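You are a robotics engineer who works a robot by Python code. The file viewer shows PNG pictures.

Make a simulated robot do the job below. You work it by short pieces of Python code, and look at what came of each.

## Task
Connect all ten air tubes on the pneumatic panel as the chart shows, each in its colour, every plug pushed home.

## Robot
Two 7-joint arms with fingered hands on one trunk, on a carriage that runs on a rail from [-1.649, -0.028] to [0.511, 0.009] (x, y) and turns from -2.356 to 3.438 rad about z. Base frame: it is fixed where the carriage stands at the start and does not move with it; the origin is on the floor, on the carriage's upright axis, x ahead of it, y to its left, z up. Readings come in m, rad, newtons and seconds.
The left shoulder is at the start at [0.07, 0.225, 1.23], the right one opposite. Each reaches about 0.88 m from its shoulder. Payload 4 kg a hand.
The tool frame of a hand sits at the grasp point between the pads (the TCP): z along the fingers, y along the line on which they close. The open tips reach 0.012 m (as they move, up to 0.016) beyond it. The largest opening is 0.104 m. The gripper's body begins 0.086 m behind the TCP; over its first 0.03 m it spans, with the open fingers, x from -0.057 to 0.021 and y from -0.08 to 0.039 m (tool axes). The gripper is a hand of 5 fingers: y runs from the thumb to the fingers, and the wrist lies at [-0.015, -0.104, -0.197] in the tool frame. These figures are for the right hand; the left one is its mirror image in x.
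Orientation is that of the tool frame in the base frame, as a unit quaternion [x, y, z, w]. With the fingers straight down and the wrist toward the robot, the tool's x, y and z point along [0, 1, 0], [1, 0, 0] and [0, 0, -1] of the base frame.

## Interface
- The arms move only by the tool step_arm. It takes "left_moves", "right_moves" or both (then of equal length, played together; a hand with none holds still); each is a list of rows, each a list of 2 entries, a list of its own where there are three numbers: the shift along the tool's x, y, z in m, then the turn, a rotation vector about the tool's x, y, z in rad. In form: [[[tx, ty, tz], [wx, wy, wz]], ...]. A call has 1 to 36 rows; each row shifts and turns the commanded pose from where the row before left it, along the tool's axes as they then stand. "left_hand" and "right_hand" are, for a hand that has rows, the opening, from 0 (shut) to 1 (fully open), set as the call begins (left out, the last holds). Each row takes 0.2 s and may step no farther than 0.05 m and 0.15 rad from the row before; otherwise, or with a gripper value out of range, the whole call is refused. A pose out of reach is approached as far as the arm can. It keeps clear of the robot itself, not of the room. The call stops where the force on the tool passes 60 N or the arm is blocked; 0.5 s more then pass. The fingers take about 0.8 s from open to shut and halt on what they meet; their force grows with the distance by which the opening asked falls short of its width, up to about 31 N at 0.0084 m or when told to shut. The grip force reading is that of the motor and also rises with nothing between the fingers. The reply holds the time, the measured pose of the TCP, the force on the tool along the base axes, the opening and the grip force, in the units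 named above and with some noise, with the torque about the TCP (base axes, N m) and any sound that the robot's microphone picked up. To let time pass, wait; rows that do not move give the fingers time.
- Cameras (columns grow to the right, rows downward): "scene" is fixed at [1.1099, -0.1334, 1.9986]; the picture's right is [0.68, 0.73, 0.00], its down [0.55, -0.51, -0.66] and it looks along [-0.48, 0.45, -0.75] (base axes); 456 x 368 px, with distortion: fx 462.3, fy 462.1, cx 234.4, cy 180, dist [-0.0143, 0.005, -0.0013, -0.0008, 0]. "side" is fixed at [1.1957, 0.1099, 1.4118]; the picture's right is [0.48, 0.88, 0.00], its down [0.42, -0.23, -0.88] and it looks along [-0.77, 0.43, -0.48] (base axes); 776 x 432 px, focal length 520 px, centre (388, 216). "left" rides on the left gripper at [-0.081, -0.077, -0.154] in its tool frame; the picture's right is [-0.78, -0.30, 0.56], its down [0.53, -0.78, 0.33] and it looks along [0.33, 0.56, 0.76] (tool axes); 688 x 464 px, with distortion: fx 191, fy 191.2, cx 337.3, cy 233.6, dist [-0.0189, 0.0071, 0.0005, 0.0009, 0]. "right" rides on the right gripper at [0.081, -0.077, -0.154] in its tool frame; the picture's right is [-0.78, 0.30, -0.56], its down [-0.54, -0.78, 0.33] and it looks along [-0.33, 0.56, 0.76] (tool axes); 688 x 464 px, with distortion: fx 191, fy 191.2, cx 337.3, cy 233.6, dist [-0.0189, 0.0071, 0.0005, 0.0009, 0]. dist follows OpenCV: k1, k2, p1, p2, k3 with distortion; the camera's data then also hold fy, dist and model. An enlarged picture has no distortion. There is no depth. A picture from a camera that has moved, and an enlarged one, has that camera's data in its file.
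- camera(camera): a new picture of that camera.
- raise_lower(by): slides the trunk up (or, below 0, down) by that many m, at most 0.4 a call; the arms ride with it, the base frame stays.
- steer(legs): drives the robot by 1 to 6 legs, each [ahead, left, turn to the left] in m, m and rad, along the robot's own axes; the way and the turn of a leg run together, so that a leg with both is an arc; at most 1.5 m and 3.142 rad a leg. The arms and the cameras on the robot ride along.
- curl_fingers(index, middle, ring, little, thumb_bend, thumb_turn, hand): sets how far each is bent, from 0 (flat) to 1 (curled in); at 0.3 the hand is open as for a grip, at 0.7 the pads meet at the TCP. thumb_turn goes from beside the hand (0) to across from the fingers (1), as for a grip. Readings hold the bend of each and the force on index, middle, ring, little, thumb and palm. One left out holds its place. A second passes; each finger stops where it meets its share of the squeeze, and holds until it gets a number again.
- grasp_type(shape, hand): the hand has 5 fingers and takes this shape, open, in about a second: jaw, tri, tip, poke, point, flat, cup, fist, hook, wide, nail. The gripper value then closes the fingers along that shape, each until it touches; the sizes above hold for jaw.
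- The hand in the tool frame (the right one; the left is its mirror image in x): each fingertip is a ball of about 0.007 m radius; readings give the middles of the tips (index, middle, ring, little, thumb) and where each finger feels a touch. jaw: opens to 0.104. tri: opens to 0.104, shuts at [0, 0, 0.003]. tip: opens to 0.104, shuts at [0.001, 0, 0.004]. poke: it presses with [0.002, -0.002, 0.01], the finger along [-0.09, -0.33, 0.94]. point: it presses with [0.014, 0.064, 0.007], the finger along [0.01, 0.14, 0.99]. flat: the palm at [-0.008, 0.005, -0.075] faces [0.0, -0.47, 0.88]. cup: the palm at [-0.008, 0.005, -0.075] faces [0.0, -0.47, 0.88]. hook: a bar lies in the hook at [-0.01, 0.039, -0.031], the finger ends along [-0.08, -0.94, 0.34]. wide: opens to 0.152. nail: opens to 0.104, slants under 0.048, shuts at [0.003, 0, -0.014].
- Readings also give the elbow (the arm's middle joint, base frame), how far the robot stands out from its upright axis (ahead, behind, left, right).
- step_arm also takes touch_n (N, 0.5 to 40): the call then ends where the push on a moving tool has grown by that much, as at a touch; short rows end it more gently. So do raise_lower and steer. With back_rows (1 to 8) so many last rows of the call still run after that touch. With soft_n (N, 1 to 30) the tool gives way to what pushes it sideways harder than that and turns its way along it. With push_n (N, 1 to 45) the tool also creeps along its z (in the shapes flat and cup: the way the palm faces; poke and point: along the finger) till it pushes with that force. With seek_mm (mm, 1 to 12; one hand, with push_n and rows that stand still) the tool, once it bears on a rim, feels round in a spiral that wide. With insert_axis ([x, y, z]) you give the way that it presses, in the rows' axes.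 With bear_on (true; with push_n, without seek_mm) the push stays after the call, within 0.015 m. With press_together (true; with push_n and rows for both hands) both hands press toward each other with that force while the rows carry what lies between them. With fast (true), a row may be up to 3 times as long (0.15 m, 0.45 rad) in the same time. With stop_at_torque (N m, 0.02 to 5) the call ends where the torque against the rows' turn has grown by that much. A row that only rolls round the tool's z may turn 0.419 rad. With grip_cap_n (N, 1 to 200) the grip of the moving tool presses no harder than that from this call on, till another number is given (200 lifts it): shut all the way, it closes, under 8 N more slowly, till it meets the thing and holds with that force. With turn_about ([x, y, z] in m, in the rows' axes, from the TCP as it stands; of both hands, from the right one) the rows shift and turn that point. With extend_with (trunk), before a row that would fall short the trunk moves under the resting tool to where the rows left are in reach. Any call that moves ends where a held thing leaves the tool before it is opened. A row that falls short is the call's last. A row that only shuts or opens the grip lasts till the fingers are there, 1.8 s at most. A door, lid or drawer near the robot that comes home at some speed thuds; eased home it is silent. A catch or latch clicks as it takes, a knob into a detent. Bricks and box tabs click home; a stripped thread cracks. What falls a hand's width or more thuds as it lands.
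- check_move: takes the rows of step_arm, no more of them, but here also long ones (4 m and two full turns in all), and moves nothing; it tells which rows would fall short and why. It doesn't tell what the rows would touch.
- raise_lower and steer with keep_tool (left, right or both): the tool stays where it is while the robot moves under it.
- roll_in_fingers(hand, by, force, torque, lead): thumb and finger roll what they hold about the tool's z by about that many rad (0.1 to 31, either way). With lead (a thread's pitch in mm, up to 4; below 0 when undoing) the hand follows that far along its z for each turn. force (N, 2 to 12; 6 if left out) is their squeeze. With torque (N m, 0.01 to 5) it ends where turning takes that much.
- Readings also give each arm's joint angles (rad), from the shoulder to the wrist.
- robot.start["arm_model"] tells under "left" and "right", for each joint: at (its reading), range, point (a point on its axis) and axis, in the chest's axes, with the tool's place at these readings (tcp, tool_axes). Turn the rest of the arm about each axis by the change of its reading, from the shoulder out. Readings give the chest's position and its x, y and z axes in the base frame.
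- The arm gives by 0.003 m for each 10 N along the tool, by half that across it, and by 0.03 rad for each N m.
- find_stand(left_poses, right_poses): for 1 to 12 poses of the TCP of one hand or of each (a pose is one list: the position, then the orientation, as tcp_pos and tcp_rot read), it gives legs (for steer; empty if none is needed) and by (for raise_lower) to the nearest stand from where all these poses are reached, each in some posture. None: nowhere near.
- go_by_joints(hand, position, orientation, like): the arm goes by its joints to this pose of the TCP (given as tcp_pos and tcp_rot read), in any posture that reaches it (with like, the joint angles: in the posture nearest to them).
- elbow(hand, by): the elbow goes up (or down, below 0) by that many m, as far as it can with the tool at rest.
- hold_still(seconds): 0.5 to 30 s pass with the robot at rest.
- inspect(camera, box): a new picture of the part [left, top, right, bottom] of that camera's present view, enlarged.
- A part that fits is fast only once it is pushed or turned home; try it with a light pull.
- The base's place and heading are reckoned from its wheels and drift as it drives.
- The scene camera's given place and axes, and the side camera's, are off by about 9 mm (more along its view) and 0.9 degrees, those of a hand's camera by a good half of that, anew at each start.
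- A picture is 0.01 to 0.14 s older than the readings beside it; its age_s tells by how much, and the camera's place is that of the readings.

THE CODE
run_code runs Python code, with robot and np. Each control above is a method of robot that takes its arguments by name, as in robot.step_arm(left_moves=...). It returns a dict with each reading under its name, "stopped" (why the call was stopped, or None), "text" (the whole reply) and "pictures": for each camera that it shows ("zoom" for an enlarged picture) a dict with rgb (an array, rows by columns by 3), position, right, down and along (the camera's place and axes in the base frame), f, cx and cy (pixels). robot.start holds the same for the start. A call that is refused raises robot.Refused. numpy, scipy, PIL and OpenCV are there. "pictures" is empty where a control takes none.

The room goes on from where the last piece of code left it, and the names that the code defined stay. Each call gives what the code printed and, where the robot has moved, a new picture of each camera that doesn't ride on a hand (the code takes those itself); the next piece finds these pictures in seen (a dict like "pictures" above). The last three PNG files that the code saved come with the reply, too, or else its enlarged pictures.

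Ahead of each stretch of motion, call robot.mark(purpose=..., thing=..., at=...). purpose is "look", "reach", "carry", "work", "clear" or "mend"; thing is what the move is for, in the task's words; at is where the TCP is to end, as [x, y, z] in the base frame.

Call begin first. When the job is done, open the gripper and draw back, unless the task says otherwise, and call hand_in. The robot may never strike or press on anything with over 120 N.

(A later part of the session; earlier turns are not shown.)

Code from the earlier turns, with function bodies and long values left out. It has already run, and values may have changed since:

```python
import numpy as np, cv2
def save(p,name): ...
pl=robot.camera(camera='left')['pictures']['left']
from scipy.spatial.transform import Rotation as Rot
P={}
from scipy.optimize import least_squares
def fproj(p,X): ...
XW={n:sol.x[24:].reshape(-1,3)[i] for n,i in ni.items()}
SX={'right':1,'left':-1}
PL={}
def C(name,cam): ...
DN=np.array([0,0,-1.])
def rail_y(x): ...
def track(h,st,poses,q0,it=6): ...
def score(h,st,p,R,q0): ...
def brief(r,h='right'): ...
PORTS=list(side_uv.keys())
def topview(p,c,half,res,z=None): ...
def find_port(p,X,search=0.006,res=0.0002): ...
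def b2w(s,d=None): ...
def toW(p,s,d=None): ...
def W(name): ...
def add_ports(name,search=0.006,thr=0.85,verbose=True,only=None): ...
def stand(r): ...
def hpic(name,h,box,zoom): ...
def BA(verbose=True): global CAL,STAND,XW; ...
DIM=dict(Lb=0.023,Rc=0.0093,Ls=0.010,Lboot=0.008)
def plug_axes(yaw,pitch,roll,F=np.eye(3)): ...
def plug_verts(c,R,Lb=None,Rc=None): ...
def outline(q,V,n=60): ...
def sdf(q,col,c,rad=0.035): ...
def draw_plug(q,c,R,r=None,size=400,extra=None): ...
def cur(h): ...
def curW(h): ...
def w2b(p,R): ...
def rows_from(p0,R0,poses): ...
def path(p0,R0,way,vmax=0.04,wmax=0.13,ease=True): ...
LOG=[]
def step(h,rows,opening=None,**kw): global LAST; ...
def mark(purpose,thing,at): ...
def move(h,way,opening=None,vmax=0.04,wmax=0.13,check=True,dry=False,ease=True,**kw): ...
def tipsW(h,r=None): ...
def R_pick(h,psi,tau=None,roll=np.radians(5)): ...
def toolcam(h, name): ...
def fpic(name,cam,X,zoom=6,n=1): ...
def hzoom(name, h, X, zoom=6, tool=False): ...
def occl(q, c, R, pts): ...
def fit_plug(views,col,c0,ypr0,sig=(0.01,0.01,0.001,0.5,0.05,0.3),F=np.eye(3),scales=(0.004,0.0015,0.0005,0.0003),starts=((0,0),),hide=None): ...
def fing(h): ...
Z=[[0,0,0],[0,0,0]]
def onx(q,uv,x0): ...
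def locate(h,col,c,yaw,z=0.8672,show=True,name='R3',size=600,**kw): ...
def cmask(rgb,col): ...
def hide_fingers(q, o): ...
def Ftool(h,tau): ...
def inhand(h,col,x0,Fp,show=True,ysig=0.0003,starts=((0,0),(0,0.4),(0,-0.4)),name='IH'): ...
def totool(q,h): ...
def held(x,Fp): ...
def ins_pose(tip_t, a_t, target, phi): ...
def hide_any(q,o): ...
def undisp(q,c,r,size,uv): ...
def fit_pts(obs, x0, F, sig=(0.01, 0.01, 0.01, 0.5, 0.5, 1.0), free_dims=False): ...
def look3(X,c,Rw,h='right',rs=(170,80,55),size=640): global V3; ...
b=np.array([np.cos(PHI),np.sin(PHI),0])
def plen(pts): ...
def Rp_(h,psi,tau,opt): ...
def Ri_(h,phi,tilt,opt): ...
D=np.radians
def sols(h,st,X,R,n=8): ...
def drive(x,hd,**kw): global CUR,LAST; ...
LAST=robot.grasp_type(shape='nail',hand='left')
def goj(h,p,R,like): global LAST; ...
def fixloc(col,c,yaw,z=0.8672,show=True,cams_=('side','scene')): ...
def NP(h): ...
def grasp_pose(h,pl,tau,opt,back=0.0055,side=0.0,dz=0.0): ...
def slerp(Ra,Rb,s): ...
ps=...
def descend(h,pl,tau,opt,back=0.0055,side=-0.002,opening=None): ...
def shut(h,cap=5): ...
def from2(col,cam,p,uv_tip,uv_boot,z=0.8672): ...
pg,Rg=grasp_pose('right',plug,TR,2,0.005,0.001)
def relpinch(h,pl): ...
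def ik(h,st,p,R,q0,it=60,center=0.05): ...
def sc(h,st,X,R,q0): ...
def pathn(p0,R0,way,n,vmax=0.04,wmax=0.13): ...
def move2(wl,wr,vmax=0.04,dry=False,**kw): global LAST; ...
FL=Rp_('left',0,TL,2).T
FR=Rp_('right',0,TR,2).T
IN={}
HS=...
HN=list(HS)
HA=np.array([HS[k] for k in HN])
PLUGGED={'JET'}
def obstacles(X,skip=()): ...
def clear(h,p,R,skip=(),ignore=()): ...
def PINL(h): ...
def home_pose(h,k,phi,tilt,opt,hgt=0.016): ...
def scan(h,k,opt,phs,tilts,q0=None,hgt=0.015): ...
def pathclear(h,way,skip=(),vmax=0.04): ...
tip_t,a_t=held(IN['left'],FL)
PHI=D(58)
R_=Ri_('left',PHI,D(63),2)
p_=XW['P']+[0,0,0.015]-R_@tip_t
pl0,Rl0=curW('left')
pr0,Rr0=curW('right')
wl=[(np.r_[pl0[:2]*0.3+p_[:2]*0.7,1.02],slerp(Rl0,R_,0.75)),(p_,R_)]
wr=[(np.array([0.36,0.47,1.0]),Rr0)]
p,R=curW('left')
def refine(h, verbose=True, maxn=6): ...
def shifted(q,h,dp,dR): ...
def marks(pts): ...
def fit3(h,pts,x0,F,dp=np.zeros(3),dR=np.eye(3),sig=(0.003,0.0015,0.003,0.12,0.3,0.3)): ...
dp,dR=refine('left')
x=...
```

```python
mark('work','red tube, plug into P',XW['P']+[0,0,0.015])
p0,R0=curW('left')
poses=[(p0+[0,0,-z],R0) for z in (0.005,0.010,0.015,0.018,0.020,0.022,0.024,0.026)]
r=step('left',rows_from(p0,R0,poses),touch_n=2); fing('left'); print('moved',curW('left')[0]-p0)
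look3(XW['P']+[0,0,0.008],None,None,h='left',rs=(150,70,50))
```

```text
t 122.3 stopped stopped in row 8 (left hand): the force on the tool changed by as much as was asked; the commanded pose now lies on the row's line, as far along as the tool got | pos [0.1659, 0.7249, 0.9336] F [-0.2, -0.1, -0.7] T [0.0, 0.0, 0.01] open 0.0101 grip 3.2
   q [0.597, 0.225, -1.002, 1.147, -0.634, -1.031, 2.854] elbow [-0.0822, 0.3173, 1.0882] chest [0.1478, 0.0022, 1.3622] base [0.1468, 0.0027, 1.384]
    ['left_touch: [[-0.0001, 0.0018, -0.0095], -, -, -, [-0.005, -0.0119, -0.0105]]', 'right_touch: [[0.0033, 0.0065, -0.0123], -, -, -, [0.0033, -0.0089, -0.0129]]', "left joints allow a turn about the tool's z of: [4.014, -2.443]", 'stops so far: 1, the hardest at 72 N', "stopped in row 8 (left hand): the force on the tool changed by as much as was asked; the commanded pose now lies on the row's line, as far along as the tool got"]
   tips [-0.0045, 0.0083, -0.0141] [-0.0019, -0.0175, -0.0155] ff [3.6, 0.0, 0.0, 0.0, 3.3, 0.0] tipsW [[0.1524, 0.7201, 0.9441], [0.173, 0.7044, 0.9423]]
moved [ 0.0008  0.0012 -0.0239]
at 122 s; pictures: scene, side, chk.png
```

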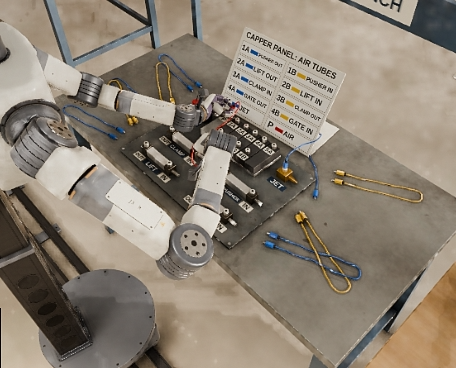

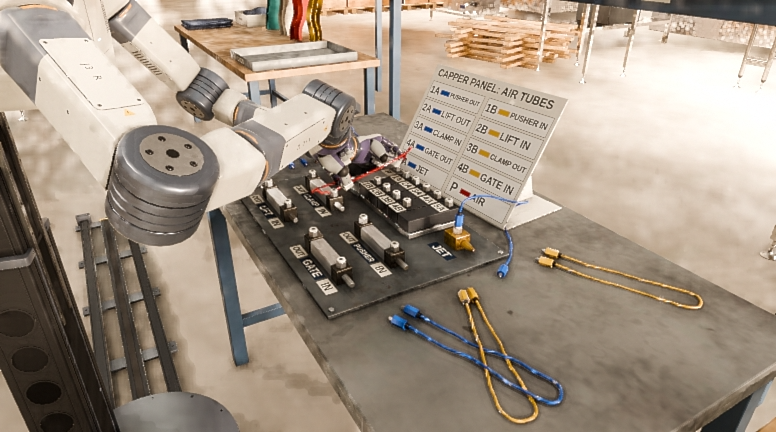

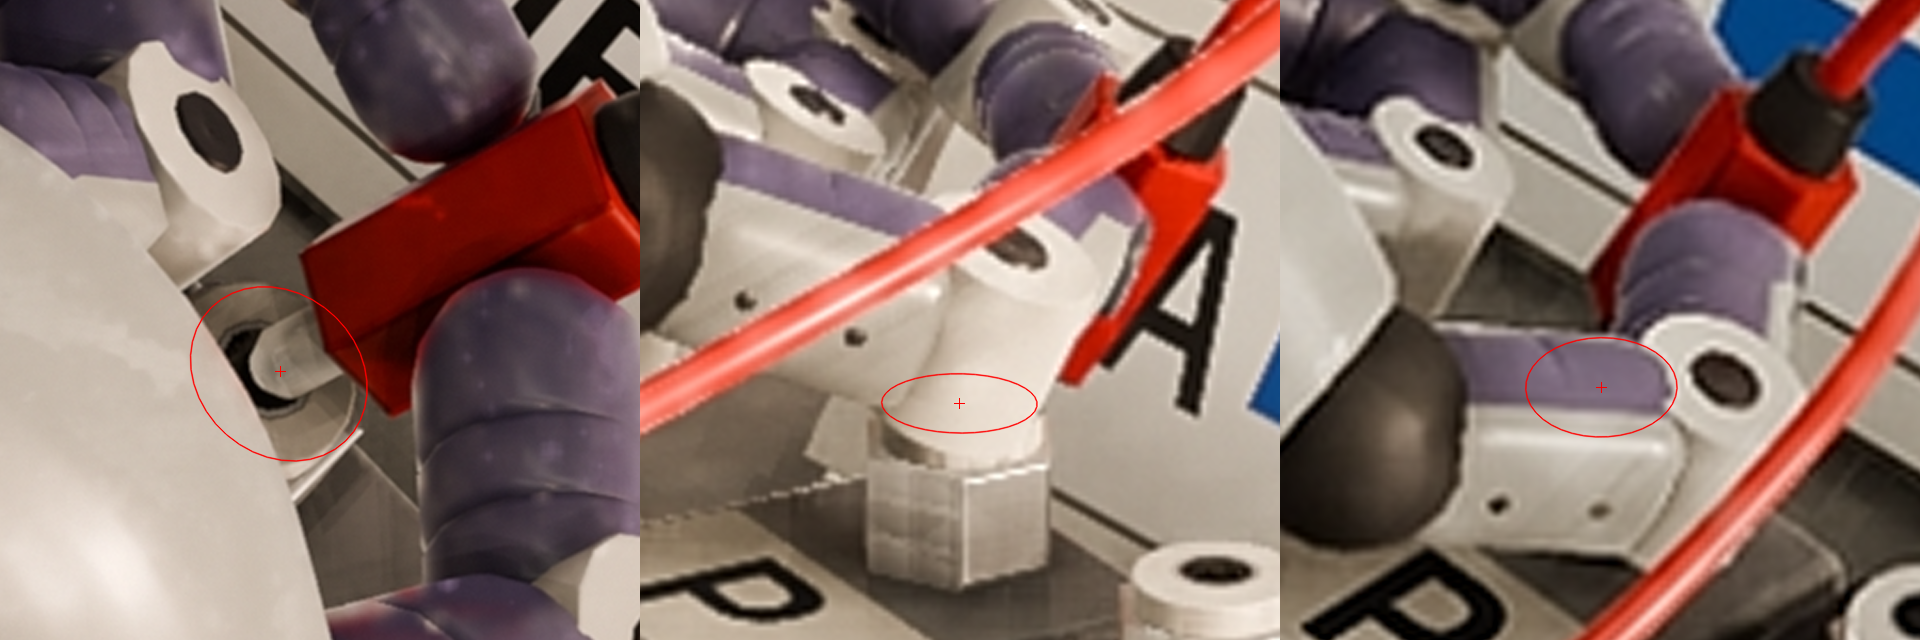

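```python
import inspect as _i
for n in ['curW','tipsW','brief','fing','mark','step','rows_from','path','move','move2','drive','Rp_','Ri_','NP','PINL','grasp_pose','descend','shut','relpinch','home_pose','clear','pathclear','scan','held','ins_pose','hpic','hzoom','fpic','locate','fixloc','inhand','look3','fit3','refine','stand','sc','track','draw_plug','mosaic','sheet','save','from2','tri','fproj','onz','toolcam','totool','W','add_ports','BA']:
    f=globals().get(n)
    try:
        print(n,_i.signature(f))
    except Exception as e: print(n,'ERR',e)
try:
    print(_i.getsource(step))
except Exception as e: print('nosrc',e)
print(curW('left'),curW('right'))
print(XW)
print(DIM)
```

```text
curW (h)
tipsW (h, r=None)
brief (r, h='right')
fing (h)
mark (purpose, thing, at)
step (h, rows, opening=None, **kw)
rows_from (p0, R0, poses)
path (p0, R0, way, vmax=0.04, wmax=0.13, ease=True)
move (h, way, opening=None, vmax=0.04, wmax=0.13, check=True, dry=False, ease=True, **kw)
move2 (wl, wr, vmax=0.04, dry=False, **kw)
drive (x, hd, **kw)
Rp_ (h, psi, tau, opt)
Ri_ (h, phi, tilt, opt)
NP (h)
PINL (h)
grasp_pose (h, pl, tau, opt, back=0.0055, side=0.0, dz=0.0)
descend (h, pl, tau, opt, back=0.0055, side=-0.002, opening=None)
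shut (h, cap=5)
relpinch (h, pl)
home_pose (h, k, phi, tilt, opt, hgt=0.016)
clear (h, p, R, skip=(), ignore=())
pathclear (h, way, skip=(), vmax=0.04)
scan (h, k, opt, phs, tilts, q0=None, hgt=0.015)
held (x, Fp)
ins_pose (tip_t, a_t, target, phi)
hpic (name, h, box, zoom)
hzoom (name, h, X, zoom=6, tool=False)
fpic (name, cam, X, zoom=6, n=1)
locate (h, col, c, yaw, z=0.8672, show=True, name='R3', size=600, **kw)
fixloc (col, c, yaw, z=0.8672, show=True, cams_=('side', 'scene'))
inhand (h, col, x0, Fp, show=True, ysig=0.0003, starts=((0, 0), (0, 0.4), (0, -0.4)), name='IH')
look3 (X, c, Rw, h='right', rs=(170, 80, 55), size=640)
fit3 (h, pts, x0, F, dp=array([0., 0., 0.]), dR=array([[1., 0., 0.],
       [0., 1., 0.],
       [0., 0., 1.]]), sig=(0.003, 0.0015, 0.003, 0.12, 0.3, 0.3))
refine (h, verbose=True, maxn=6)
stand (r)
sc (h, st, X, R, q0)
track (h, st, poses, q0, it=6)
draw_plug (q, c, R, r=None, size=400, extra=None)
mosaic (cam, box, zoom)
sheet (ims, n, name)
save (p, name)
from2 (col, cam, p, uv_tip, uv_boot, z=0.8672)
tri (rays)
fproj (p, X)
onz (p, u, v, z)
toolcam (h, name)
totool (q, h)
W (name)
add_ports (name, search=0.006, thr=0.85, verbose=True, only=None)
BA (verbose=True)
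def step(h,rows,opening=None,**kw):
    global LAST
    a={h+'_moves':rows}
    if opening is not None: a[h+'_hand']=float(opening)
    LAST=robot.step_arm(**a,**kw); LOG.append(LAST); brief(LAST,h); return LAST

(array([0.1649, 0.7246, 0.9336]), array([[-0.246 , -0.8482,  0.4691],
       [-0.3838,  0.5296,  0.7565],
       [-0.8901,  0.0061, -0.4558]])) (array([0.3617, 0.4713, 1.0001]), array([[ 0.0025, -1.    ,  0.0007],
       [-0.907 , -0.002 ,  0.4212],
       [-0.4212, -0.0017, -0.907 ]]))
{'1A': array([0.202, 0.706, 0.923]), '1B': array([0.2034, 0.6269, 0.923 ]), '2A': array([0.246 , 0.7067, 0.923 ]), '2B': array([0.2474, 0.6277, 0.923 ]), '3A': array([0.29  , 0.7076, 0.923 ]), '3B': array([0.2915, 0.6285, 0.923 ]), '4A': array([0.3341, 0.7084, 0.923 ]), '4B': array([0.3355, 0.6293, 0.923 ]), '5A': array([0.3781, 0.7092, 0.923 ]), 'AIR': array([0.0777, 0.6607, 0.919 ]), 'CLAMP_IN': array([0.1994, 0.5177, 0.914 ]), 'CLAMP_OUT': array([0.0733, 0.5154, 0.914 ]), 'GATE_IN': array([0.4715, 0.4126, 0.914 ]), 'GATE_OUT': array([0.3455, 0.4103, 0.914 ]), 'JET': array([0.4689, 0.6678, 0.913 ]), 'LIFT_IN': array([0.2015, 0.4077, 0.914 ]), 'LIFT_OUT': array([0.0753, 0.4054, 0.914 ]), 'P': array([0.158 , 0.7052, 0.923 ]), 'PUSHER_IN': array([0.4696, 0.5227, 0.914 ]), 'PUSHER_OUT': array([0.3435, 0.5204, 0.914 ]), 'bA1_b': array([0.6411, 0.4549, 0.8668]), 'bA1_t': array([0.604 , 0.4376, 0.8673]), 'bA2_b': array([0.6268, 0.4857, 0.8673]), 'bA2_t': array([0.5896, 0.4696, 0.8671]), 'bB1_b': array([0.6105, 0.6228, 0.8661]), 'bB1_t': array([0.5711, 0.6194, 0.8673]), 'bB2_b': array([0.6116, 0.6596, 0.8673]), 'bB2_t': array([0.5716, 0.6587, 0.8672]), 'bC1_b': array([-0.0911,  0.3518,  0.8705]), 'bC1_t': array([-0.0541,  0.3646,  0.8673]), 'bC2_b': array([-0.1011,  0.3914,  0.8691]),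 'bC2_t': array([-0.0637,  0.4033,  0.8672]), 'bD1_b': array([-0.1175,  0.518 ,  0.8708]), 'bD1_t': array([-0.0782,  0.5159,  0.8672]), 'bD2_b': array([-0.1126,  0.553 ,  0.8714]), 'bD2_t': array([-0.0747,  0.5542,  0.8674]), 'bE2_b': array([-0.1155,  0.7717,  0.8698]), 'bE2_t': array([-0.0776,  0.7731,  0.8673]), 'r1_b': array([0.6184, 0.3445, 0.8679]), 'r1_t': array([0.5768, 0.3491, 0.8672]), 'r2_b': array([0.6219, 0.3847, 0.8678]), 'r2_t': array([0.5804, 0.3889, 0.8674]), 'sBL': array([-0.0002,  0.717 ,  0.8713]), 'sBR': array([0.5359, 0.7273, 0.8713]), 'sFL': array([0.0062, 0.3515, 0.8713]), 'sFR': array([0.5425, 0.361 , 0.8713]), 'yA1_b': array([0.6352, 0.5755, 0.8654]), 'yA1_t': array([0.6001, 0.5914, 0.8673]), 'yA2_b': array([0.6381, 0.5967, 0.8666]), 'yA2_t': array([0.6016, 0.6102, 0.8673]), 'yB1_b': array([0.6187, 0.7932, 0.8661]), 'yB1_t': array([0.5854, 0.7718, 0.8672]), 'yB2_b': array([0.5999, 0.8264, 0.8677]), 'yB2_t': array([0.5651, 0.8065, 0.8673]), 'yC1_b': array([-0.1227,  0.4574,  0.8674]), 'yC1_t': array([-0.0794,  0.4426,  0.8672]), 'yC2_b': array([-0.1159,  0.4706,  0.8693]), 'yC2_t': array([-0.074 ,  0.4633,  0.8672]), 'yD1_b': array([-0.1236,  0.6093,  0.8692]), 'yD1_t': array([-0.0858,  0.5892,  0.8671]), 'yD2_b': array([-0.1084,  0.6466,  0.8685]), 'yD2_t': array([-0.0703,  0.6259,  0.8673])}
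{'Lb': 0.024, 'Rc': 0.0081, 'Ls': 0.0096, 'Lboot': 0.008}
at 122 s; pictures: none, as the robot has not moved
```

```python
look3(XW['P']+[0,0,0.01],None,None,h='left')
fing('left'); print(LAST['text'][:1500])
```

```text
   tips [-0.0045, 0.0083, -0.0141] [-0.0019, -0.0175, -0.0155] ff [3.6, 0.0, 0.0, 0.0, 3.3, 0.0] tipsW [[0.1524, 0.7201, 0.9441], [0.173, 0.7044, 0.9423]]
t: 122.3
left_tcp_pos: [0.1659, 0.7249, 0.9336]
left_tcp_rot: [-0.412, 0.747, 0.255, 0.455]
left_wrist_force: [-0.2, -0.1, -0.7]
left_wrist_torque: [0.0, 0.0, 0.01]
left_opening: 0.0101
left_finger_force: 3.2
left_shape: nail
left_bend: [0.75, 0.97, 0.99, 1.0, 0.5, 1.0]
left_finger forces: [3.6, 0.0, 0.0, 0.0, 3.3, 0.0]
left_fingertips: [[-0.0045, 0.0083, -0.0141], [0.0086, -0.0029, -0.0534], [0.0247, -0.0049, -0.061], [0.0359, -0.0063, -0.0674], [-0.0019, -0.0175, -0.0155]]
left_touch: [[-0.0001, 0.0018, -0.0095], -, -, -, [-0.005, -0.0119, -0.0105]]
left_joint angles: [0.597, 0.225, -1.002, 1.147, -0.634, -1.031, 2.854]
left_elbow: [-0.0822, 0.3173, 1.0882]
right_tcp_pos: [0.3624, 0.4714, 1.0001]
right_tcp_rot: [0.691, -0.69, -0.152, -0.153]
right_wrist_force: [0.2, 1.3, 1.0]
right_wrist_torque: [-0.01, 0.02, -0.01]
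right_opening: 0.0113
right_finger_force: 2.6
right_shape: nail
right_bend: [0.74, 0.97, 0.99, 1.0, 0.5, 1.0]
right_finger forces: [2.1, 0.1, 0.0, 0.0, 2.3, 0.1]
right_fingertips: [[0.0028, 0.0104, -0.0128], [-0.0095, -0.0034, -0.0537], [-0.0257, -0.0062, -0.0617], [-0.037, -0.0073, -0.0672], [0.0026, -0.0154, -0.0148]]
right_touch: [[0.0033, 0.0065, -0.0123], -, -, -, [0.0033, -0.0089, -0.0129]]
right_joint angles: [0.7, 0.857, -0.998, 1.885, 1.367, -0.902, -1.162]
right_elbow: [0.6519, 0.1411, 1.192]
left joints allow a turn about the tool's z of: [4.014, -2.443]
trunk travel left (down, up): [-0.856, 0.084]
robot x, y, heading: [0.1468, 0.0027, 1.384]
stands
at 122 s; pictures: chk.png
```

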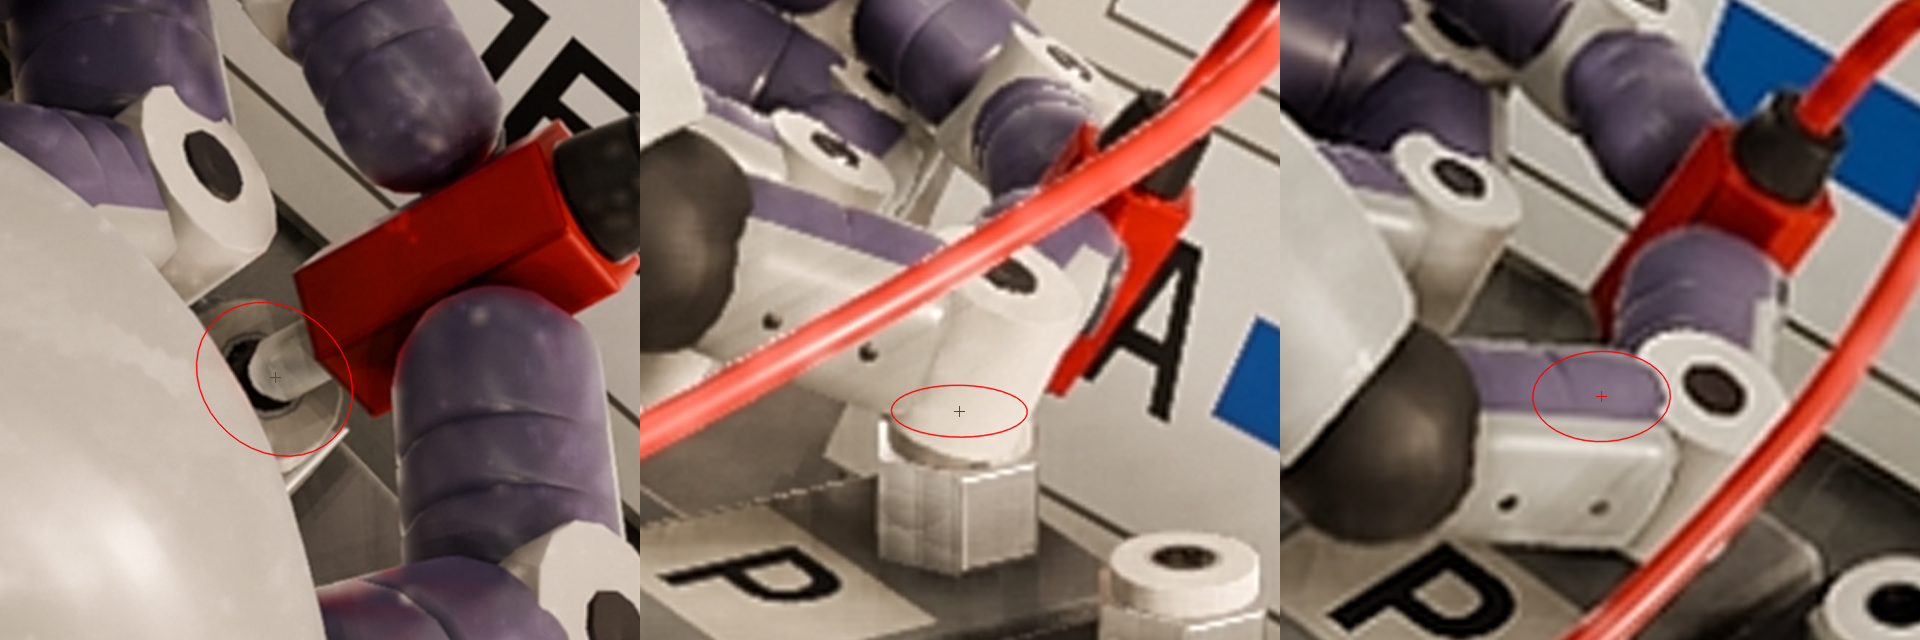

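```python
h='left'
p0,R0=curW(h); print('pinch',p0+R0@PINL(h)-XW['P'])
for t in (50,54,58,63):
    for hg in (0.013,0.016):
        p,R=home_pose(h,'P',D(58),D(t),2,hg); print(t,hg,clear(h,p,R,skip=('P',)))
print(clear(h,p0,R0,skip=('P',)))
print(LOG[-1]['text'][-600:])
```

```text
pinch [0.0062 0.0105 0.018 ]
50 0.013 (0.0095, 'l_pip', 'pAIR')
50 0.016 (0.0101, 'l_pip', 'pAIR')
54 0.013 (0.0068, 'l_prox', 'pAIR')
54 0.016 (0.0087, 'l_prox', 'pAIR')
58 0.013 (0.0043, 'l_dip', 'manifold')
58 0.016 (0.0059, 'l_prox', 'pAIR')
63 0.013 (0.0006, 'l_dip', 'manifold')
63 0.016 (0.0025, 'l_dip', 'manifold')
(0.0016, 'l_dip', 'manifold')
 [0.7, 0.857, -0.998, 1.885, 1.367, -0.902, -1.162]
right_elbow: [0.6519, 0.1411, 1.192]
left joints allow a turn about the tool's z of: [4.014, -2.443]
trunk travel left (down, up): [-0.856, 0.084]
robot x, y, heading: [0.1468, 0.0027, 1.384]
stands out: [0.723, 0.529, 2.002, 0.596]
chest position: [0.1478, 0.0022, 1.3622]
chest axes: [[0.1848, 0.9828, 0.0], [-0.9828, 0.1848, 0.0], [0.0, 0.0, 1.0]]
stops so far: 1, the hardest at 72 N
stopped in row 8 (left hand): the force on the tool changed by as much as was asked; the commanded pose now lies on the row's line, as far along as the tool got
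at 122 s; pictures: none, as the robot has not moved
```

```python
def pivot(h,k,phi,t1,opt,hgt,n=8,push=2.5,off=np.zeros(3),extra=1):
    p0,R0=curW(h); g0=p0+R0@PINL(h); R1=Ri_(h,phi,t1,opt); g1=XW[k]+[0,0,hgt]+off; poses=[]
    for s in np.linspace(0,1,n+1)[1:]:
        R=slerp(R0,R1,s); g=g0+(g1-g0)*s; g[2]=g0[2]+(g1[2]-g0[2])*np.sin(s*np.pi/2); poses.append((g-R@PINL(h),R))
    Rm=slerp(R0,R1,0.5)
    step(h,rows_from(p0,R0,poses)+[Z]*extra,push_n=push,insert_axis=[float(v) for v in Rm.T@DN]); fing(h)
    p,R=curW(h); print('pinch rel port',(p+R@PINL(h)-XW[k]).round(4))
mark('work','red plug into port P',home_pose('left','P',D(58),D(54),2,0.016)[0])
pivot('left','P',D(58),D(54),2,0.020)
look3(XW['P']+[0,0,0.012],XW['P']+[0,0,0.015],np.stack([DN,[1,0,0],np.cross(DN,[1,0,0])],1),h='left')
```

```text
t 124.2 stopped None | pos [0.1586, 0.7136, 0.9333] F [2.2, 1.7, 2.2] T [0.0, 0.01, 0.0] open 0.0082 grip 4.8
   q [0.599, 0.248, -0.977, 1.232, -0.464, -1.115, 2.637] elbow [-0.0884, 0.3198, 1.0916] chest [0.1481, 0.002, 1.3623] base [0.1468, 0.0027, 1.384]
    ['left_touch: [[-0.0012, 0.0027, -0.0091], -, -, -, [-0.001, -0.0125, -0.0084]]', 'right_touch: [[0.0009, 0.0044, -0.0089], -, -, -, [0.001, -0.0091, -0.0099]]', "left joints allow a turn about the tool's z of: [3.665, -2.269]", 'stops so far: 1, the hardest at 72 N']
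   tips [-0.004, 0.0084, -0.0132] [-0.0037, -0.0175, -0.0149] ff [7.0, 0.0, 0.0, 0.0, 7.7, 0.1] tipsW [[0.1461, 0.7107, 0.9442], [0.1672, 0.6956, 0.945]]
pinch rel port [-0.0005  0.0003  0.0189]
at 124 s; pictures: scene, side, chk.png
```

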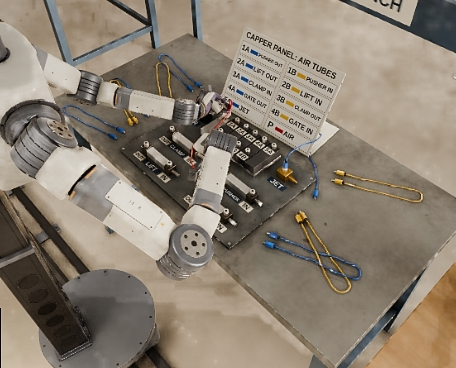

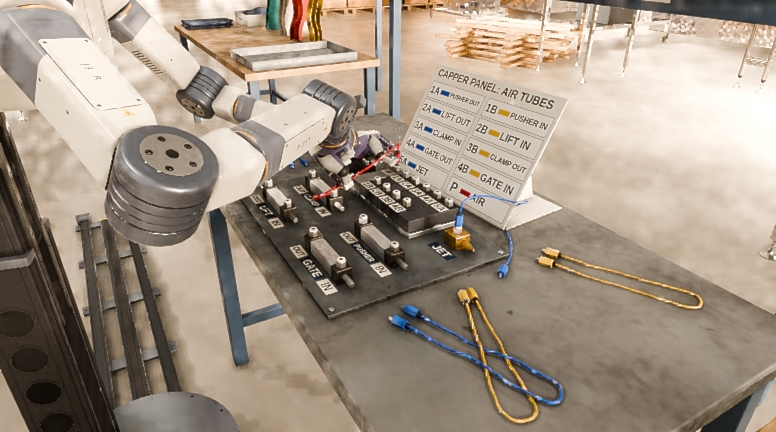

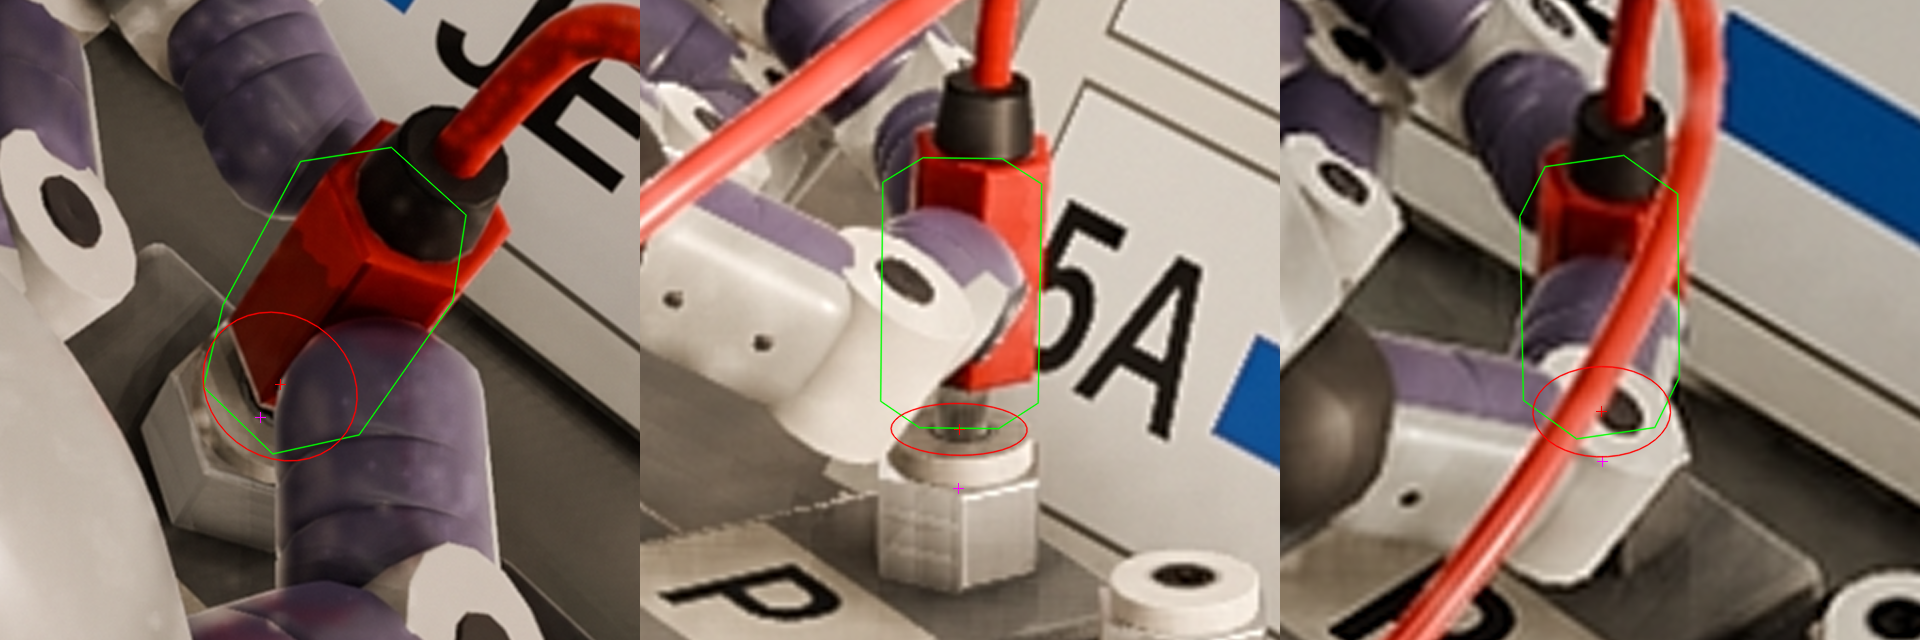

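```python
def press(h,cap=20,push=15,n=9,rows=None):
    p0,R0=curW(h)
    step(h,rows or [Z]*n,opening=0,grip_cap_n=cap,push_n=push,insert_axis=[float(v) for v in R0.T@DN]); fing(h)
    print('moved',((curW(h)[0]-p0)*1000).round(1)); return 'snap' in LAST['text']
press('left',20,15)
look3(XW['P']+[0,0,0.012],XW['P']+[0,0,0.012],np.stack([DN,[1,0,0],np.cross(DN,[1,0,0])],1),h='left')
```

```text
t 126.3 stopped None | pos [0.1588, 0.7156, 0.9264] F [-0.2, 3.9, 14.4] T [-0.07, 0.0, -0.01] open 0.0067 grip 20.0
   q [0.597, 0.239, -0.974, 1.203, -0.478, -1.096, 2.653] elbow [-0.0905, 0.3189, 1.0913] chest [0.1476, 0.0005, 1.3606] base [0.1468, 0.0027, 1.384]
    ['left_touch: [[-0.0009, 0.0029, -0.0097], -, -, -, [-0.0039, -0.0102, -0.0091]]', 'right_touch: [[0.0021, 0.0056, -0.0097], -, -, -, [0.0013, -0.0082, -0.0098]]', "left joints allow a turn about the tool's z of: [3.665, -2.269]", 'stops so far: 1, the hardest at 72 N']
   tips [-0.0042, 0.0083, -0.0142] [-0.0054, -0.015, -0.0136] ff [22.6, 0.0, 0.1, 0.0, 24.6, 0.0] tipsW [[0.1459, 0.7119, 0.938], [0.1663, 0.7006, 0.9387]]
moved [ 0.2  2.  -6.9]
at 127 s; pictures: scene, side, chk.png
```

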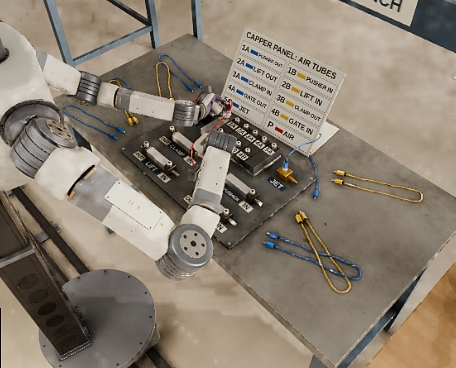

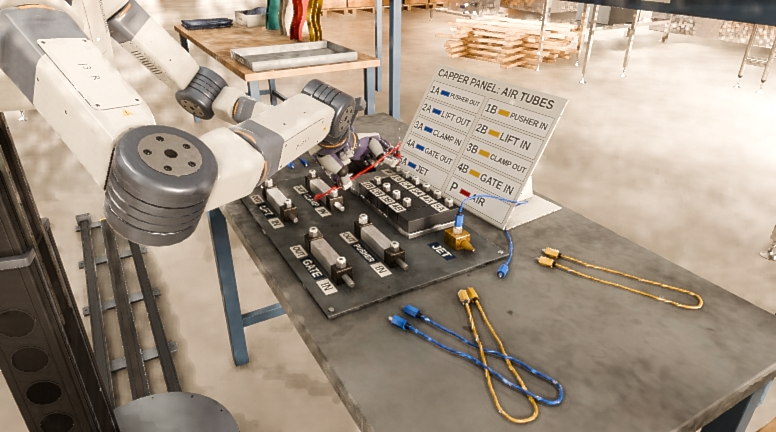

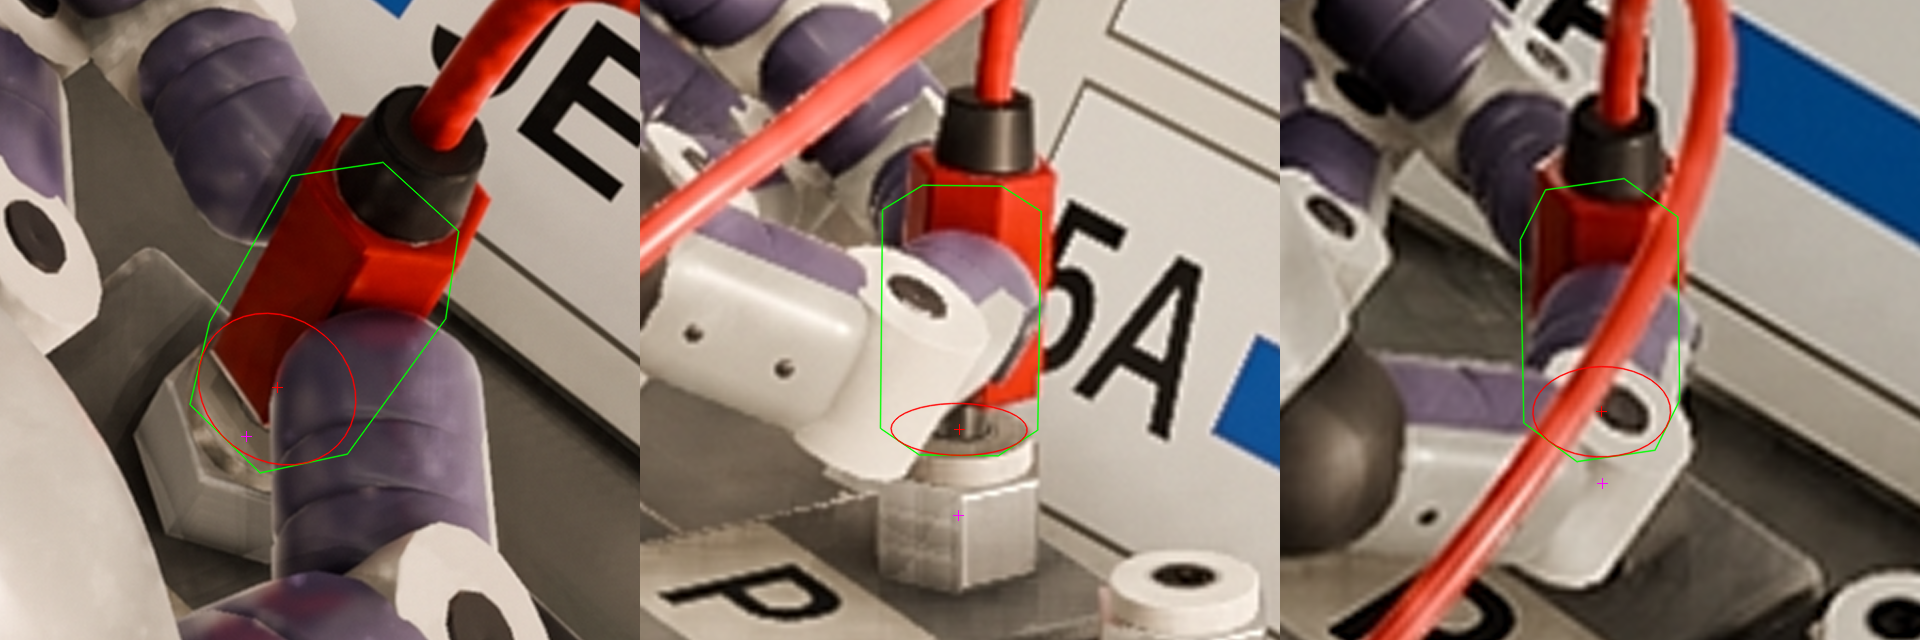

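```python
h='left'; p0,R0=curW(h); g0=p0+R0@PINL(h)
R1=Ri_(h,D(58),D(57),2); poses=[]
for s in np.linspace(0,1,5)[1:]:
    R=slerp(R0,R1,s); poses.append((g0+s*np.array([0,-0.0005,0])-R@PINL(h),R))
ok=press('left',26,20,rows=rows_from(p0,R0,poses)+[Z]*4); print(ok)
look3(XW['P']+[0,0,0.012],XW['P']+[0,0,0.012],np.stack([DN,[1,0,0],np.cross(DN,[1,0,0])],1),h='left')
```

```text
t 128.3 stopped None | pos [0.1584, 0.7133, 0.9213] F [0.1, 1.5, 18.2] T [-0.02, 0.16, -0.12] open 0.0064 grip 25.4
   q [0.583, 0.23, -0.983, 1.169, -0.548, -1.063, 2.723] elbow [-0.0851, 0.3133, 1.0882] chest [0.1482, 0.0001, 1.3622] base [0.1468, 0.0027, 1.384]
    ['left_touch: [[-0.001, 0.0035, -0.0095], -, -, -, [-0.0054, -0.0099, -0.0108]]', 'right_touch: [[0.0017, 0.0052, -0.0092], -, -, -, [0.0013, -0.0086, -0.0097]]', "left joints allow a turn about the tool's z of: [3.84, -2.443]", 'heard: snap', 'stops so far: 1, the hardest at 72 N']
   tips [-0.0042, 0.0092, -0.0146] [-0.0069, -0.0151, -0.0151] ff [28.4, 0.0, 0.0, 0.0, 30.2, 0.0] tipsW [[0.1445, 0.7094, 0.9329], [0.1657, 0.6974, 0.9352]]
moved [-0.4 -2.3 -5.1]
True
at 128 s; pictures: scene, side, chk.png
```

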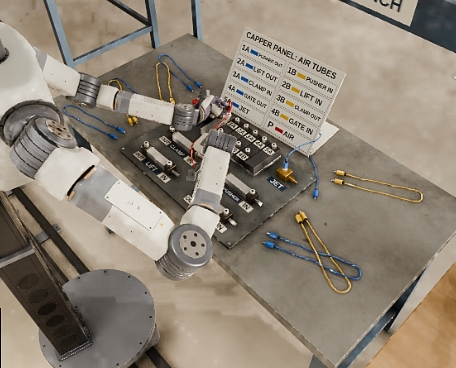

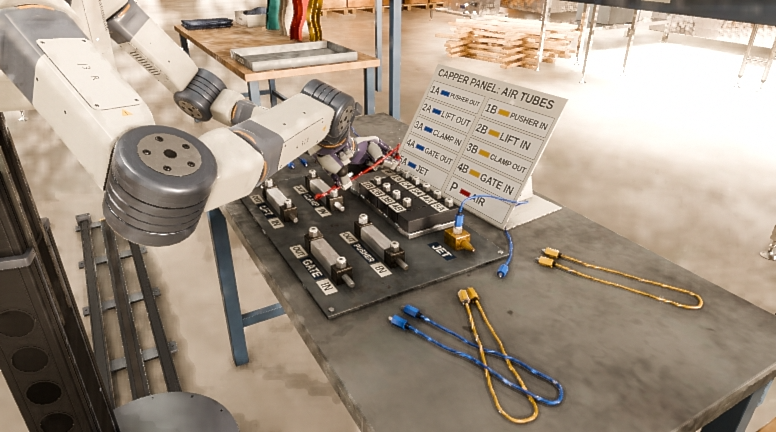

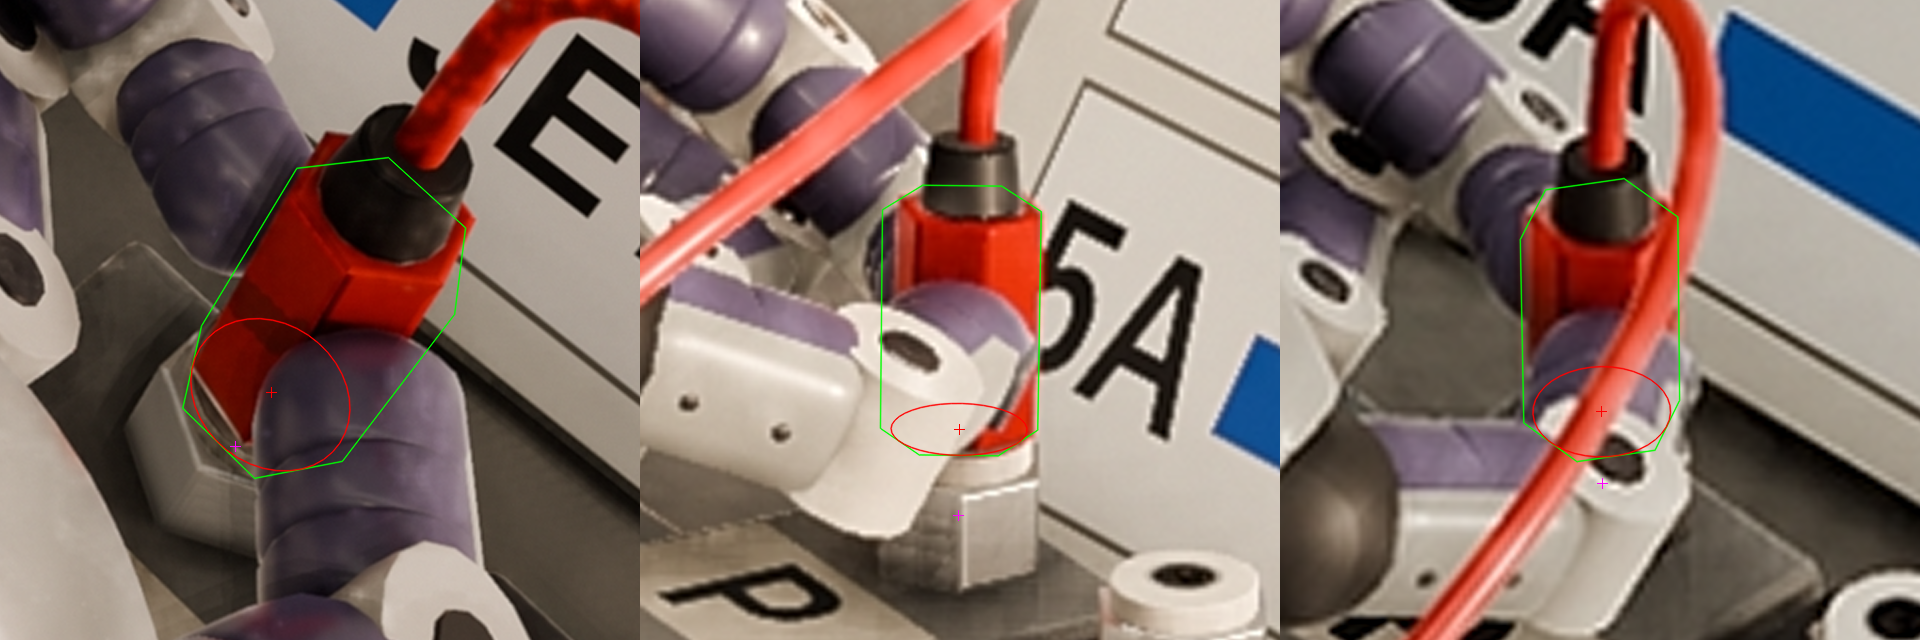

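```python
def pull(h,d=0.010,n=3):
    p0,R0=curW(h); v=[float(x) for x in R0.T@np.array([0,0,d/n])]
    step(h,[[v,[0,0,0]]]*n+[Z]*2); print('moved',((curW(h)[0]-p0)*1000).round(1))
pull('left',0.010)
```

```text
t 129.4 stopped None | pos [0.1581, 0.7128, 0.9215] F [2.1, 1.4, 2.7] T [0.03, 0.06, -0.01] open 0.0054 grip 25.7
   q [0.579, 0.232, -0.976, 1.187, -0.539, -1.075, 2.707] elbow [-0.085, 0.3114, 1.0861] chest [0.1481, 0.0029, 1.3618] base [0.1468, 0.0027, 1.384]
    ['left_touch: [[-0.0019, 0.0043, -0.0109], -, -, -, [-0.0055, -0.0102, -0.0105]]', 'right_touch: [[0.0014, 0.0056, -0.0095], -, -, -, [0.001, -0.0085, -0.0101]]', "left joints allow a turn about the tool's z of: [3.84, -2.269]", 'stops so far: 1, the hardest at 72 N']
moved [-0.3 -0.5  0.2]
at 129 s; pictures: scene, side
```

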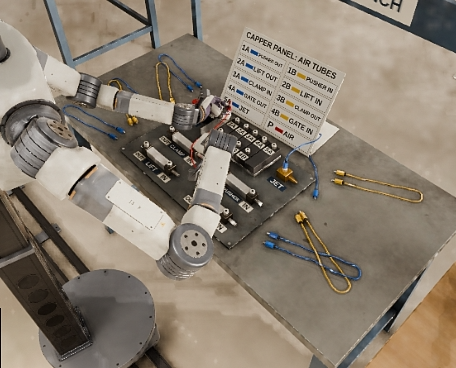

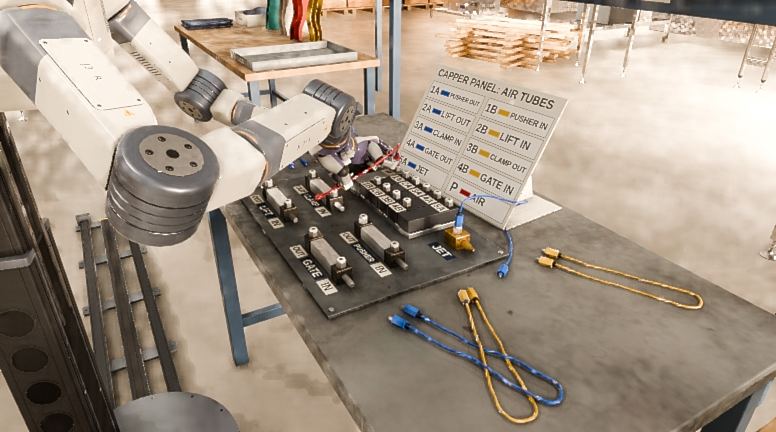

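```python
pull('left',0.005,2)
fpic('SD','side',XW['P']+[0,0,0.012]); save(P['SD'],'chk.png')
```

```text
t 130.3 stopped None | pos [0.1598, 0.7138, 0.9226] F [3.4, 3.5, -4.1] T [0.11, 0.0, 0.0] open 0.0047 grip 25.7
   q [0.578, 0.236, -0.97, 1.197, -0.532, -1.082, 2.695] elbow [-0.0862, 0.3159, 1.0869] chest [0.1486, 0.0029, 1.3615] base [0.1468, 0.0027, 1.384]
    ['left_touch: [[-0.0023, 0.0038, -0.0107], -, -, -, [-0.0052, -0.0102, -0.0098]]', 'right_touch: [[0.002, 0.0045, -0.0092], -, -, -, [0.0006, -0.008, -0.0093]]', "left joints allow a turn about the tool's z of: [3.84, -2.269]", 'stops so far: 1, the hardest at 72 N']
moved [1.7 1.  1.1]
at 130 s; pictures: scene, side, chk.png
```

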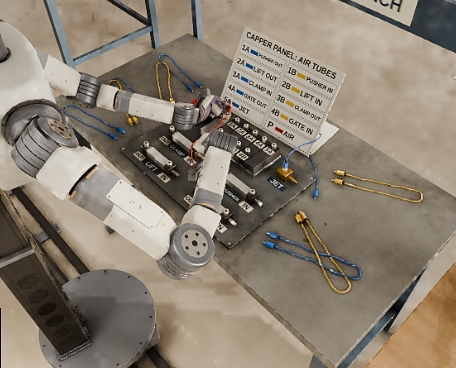

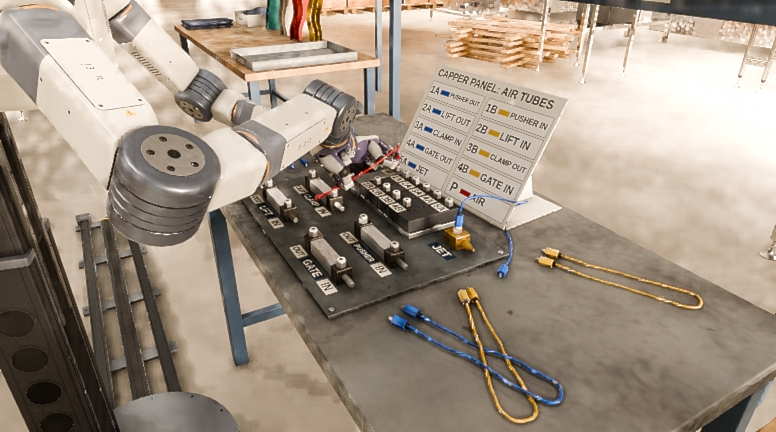

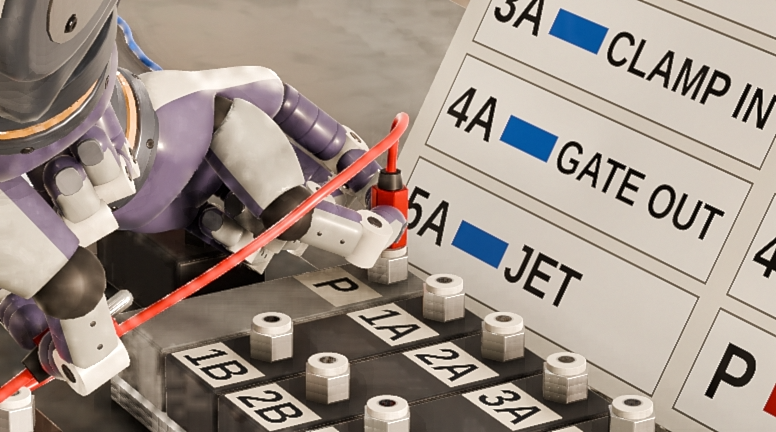

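```python
PLUGGED.add('P')
print({k:np.round(v,3) for k,v in PL.items()})
h='left'; p0,R0=curW(h); b=np.array([np.cos(D(58)),np.sin(D(58)),0])
pl=np.r_[PL['bE1'][0],PL['bE1'][1]] if len(PL['bE1'])==2 else PL['bE1']; print(pl)
pg,Rg=grasp_pose(h,pl,D(22),1,dz=0.055)
wayL=[(p0-0.018*b+[0,0,0.008],R0),(p0-0.045*b+[-0.015,0,0.05],slerp(R0,Rg,0.1)),(np.array([0.01,0.70,1.0]),slerp(R0,Rg,0.55)),(pg,Rg)]
ps,_=path(p0,R0,wayL)
for p,R in ps: print(p.round(3),clear(h,p,R,skip=('P',)))
move(h,wayL,dry=True)
x=inhand('right','red',IN['right'],FR)
scan('right','AIR',2,[140,150,160,170,180],[45,50,55],hgt=0.013)
```

```text
Traceback (most recent call last):
  File "code98", line 2, in <module>
    print({k:np.round(v,3) for k,v in PL.items()})
             ~~~~~~~~^^^^^
ValueError: setting an array element with a sequence. The requested array has an inhomogeneous shape after 1 dimensions. The detected shape was (2,) + inhomogeneous part.
at 130 s; pictures: none, as the robot has not moved
```

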